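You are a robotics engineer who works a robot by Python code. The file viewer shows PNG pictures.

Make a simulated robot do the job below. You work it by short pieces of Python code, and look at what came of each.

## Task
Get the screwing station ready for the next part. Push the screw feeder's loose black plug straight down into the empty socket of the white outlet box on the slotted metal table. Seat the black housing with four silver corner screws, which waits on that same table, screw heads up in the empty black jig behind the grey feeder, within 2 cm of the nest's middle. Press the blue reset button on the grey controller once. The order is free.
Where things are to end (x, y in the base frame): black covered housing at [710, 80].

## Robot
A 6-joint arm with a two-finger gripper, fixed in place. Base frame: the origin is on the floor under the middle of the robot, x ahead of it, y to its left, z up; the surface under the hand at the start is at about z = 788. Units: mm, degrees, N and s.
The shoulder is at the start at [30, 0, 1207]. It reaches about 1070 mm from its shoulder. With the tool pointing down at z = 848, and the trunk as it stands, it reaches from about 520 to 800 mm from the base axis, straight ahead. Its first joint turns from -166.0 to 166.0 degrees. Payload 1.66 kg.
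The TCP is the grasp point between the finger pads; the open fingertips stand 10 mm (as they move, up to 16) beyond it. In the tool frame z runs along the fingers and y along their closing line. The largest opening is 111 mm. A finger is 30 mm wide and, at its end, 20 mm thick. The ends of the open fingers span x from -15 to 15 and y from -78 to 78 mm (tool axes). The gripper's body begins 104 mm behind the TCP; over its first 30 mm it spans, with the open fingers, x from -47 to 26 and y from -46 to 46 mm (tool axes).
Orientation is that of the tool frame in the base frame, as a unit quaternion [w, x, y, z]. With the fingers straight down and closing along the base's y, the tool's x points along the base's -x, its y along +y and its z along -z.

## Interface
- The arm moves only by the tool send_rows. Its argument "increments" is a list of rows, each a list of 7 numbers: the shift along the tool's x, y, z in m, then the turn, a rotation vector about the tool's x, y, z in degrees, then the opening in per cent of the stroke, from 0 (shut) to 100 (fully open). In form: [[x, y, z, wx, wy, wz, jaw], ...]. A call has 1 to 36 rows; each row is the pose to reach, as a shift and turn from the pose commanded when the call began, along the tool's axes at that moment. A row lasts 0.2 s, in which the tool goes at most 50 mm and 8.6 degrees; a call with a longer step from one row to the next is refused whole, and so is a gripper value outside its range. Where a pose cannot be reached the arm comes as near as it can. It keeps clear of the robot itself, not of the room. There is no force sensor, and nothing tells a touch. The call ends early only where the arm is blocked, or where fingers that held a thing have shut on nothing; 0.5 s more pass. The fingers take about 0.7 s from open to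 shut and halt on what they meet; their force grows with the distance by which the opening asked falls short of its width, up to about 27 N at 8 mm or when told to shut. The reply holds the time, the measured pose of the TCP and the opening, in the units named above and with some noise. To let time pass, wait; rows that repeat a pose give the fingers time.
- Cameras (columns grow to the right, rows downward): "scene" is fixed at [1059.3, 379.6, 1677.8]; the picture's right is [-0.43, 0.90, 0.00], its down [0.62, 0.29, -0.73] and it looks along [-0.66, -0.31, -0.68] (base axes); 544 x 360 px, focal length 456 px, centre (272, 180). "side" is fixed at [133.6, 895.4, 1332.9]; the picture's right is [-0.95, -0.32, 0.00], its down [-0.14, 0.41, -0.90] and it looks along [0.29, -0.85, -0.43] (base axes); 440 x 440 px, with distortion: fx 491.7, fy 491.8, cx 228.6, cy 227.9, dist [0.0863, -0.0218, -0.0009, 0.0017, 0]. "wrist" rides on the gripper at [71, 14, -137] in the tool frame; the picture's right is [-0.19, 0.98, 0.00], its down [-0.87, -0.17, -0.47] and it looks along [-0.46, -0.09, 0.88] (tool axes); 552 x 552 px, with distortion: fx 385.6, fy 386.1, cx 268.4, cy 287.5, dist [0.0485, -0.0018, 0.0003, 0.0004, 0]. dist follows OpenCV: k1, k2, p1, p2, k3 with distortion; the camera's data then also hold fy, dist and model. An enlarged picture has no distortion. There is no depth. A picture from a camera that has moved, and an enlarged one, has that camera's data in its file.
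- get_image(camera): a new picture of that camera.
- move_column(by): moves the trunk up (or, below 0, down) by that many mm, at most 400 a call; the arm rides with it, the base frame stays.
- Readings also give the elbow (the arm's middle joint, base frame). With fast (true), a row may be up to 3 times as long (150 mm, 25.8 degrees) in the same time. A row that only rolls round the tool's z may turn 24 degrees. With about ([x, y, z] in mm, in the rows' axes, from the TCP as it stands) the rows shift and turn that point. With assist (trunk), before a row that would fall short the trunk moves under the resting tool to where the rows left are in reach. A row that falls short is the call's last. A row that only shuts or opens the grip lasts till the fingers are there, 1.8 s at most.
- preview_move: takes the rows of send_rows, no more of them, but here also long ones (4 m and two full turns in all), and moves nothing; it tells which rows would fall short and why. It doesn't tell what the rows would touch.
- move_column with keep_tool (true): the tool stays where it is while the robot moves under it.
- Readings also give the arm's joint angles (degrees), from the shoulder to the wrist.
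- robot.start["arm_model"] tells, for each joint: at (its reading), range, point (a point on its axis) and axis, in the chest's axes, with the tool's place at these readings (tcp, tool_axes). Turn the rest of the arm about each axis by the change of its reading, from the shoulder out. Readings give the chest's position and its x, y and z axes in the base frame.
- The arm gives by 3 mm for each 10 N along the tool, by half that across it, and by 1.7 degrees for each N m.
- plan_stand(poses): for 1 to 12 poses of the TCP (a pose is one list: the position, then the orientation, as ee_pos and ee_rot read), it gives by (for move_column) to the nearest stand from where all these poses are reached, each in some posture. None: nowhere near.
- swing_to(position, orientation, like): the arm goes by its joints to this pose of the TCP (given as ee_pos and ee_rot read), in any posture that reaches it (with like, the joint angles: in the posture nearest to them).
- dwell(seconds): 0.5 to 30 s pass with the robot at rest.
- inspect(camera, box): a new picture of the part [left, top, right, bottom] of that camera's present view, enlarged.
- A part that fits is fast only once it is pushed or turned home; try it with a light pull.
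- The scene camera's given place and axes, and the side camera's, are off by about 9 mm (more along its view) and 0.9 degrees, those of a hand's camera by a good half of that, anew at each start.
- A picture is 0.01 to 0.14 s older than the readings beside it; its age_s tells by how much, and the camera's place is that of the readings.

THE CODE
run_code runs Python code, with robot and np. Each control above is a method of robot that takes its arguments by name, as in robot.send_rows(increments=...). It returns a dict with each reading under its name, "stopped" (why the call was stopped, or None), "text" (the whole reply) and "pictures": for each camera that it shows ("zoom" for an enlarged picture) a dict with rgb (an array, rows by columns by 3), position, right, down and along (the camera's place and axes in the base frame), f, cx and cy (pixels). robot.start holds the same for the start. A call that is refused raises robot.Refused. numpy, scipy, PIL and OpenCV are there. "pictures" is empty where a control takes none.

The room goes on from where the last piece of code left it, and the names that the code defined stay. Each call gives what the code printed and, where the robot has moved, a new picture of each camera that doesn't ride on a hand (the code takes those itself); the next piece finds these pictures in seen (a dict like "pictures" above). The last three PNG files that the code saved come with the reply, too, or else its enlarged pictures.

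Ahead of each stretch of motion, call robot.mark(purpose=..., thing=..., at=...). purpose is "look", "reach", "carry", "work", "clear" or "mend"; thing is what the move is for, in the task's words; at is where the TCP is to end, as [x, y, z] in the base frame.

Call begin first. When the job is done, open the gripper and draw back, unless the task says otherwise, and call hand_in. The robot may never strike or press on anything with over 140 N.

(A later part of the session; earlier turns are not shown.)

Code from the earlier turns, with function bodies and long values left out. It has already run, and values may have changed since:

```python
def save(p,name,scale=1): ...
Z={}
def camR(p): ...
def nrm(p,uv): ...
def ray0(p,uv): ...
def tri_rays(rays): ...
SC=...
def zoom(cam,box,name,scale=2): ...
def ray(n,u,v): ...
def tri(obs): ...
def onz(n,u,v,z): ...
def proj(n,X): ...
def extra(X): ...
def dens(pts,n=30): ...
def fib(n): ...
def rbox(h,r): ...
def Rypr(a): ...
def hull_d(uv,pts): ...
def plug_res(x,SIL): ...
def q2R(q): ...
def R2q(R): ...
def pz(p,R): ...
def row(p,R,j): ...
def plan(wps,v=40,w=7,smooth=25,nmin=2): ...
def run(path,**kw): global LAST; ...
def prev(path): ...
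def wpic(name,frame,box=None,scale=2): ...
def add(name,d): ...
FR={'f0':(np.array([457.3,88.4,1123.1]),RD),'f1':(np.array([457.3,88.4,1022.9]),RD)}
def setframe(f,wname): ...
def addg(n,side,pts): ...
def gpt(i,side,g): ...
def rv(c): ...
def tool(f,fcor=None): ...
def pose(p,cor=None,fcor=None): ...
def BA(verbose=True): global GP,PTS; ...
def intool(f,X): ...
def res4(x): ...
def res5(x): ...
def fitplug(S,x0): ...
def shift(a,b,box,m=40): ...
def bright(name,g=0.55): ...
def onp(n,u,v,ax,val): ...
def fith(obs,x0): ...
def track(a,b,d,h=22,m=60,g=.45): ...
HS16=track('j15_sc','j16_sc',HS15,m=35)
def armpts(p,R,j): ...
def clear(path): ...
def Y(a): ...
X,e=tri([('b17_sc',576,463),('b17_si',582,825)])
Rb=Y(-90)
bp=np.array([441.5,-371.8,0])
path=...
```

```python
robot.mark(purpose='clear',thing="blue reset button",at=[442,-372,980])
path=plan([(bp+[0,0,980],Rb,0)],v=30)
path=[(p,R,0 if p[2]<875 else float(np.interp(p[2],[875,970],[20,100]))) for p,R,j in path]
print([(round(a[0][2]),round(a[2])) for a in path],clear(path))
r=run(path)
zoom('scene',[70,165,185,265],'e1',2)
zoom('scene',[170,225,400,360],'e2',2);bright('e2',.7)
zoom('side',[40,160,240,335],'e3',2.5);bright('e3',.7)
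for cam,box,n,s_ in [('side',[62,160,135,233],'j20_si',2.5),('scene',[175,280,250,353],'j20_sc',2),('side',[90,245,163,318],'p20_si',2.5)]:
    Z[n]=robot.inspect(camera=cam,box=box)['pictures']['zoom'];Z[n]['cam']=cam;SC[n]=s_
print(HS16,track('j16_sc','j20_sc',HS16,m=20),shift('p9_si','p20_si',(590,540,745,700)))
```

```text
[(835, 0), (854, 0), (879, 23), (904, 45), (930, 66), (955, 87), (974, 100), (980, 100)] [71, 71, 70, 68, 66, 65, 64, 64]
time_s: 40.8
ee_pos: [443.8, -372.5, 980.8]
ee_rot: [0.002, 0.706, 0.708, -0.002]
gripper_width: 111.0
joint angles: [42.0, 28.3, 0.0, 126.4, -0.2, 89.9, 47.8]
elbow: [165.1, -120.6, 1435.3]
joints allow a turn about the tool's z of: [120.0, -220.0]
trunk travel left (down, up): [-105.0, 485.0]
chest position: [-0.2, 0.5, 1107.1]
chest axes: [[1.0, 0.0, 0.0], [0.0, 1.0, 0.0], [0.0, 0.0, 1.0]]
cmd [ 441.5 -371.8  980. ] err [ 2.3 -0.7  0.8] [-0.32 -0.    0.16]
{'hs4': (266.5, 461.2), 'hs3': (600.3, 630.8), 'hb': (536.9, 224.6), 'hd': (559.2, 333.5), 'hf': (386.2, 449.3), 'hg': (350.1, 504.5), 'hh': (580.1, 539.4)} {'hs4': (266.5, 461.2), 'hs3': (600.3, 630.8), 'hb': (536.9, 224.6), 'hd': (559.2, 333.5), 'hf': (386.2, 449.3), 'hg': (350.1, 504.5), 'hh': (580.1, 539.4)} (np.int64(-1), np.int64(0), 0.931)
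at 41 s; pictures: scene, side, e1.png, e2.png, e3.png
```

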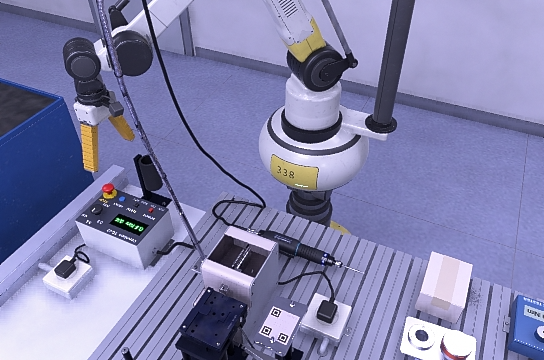

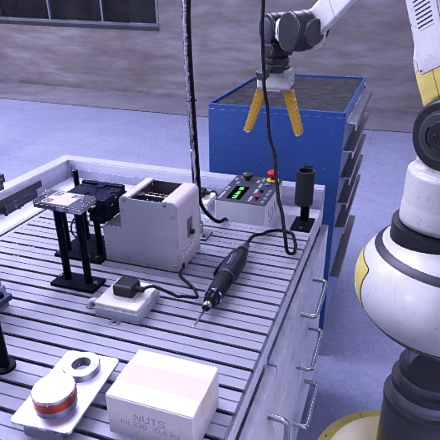

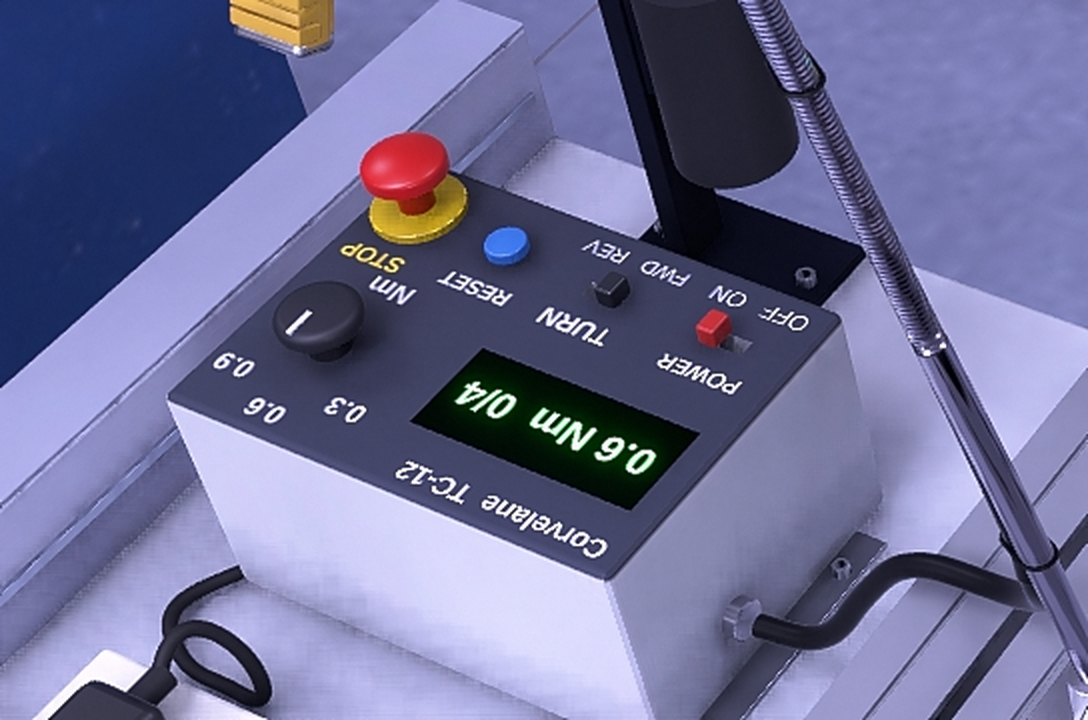

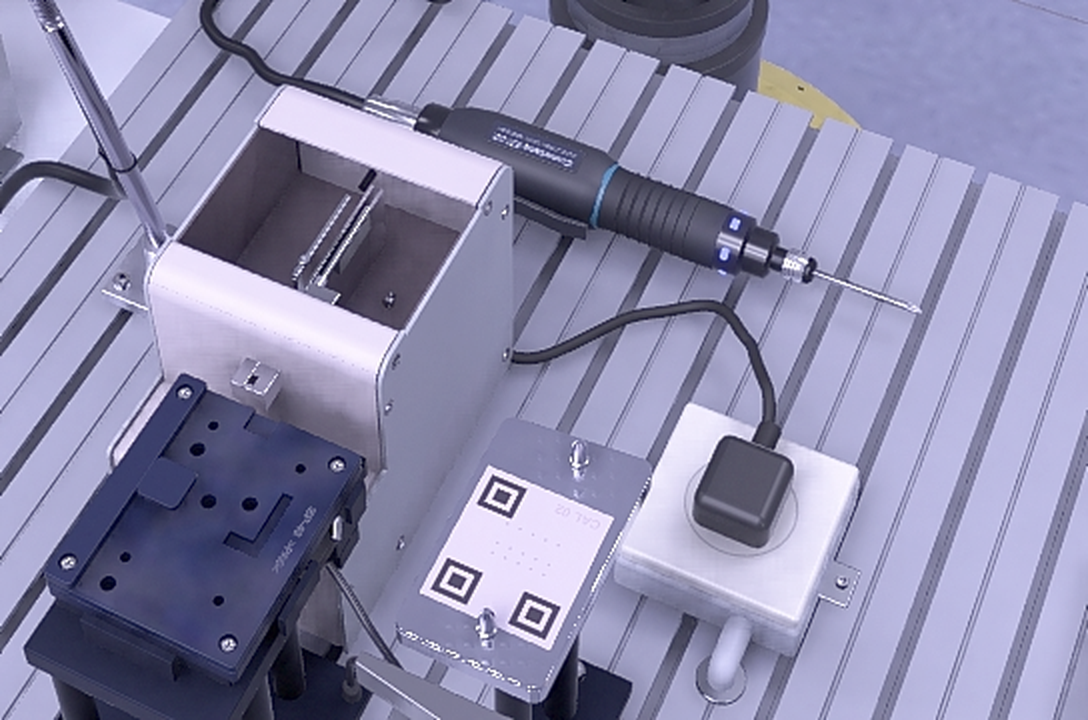

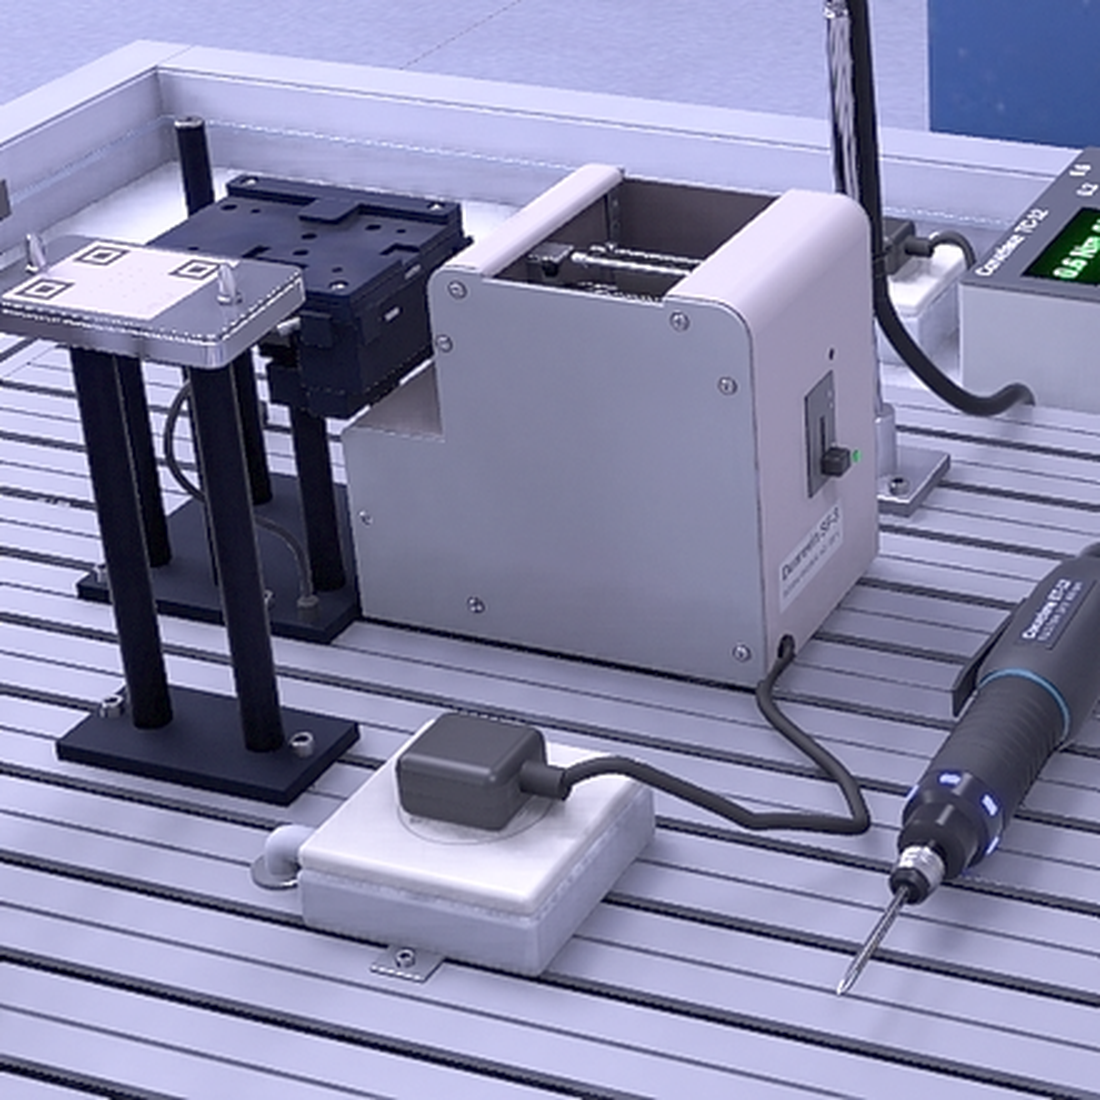

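Request:
hand_in()

```text
Handed in.
```

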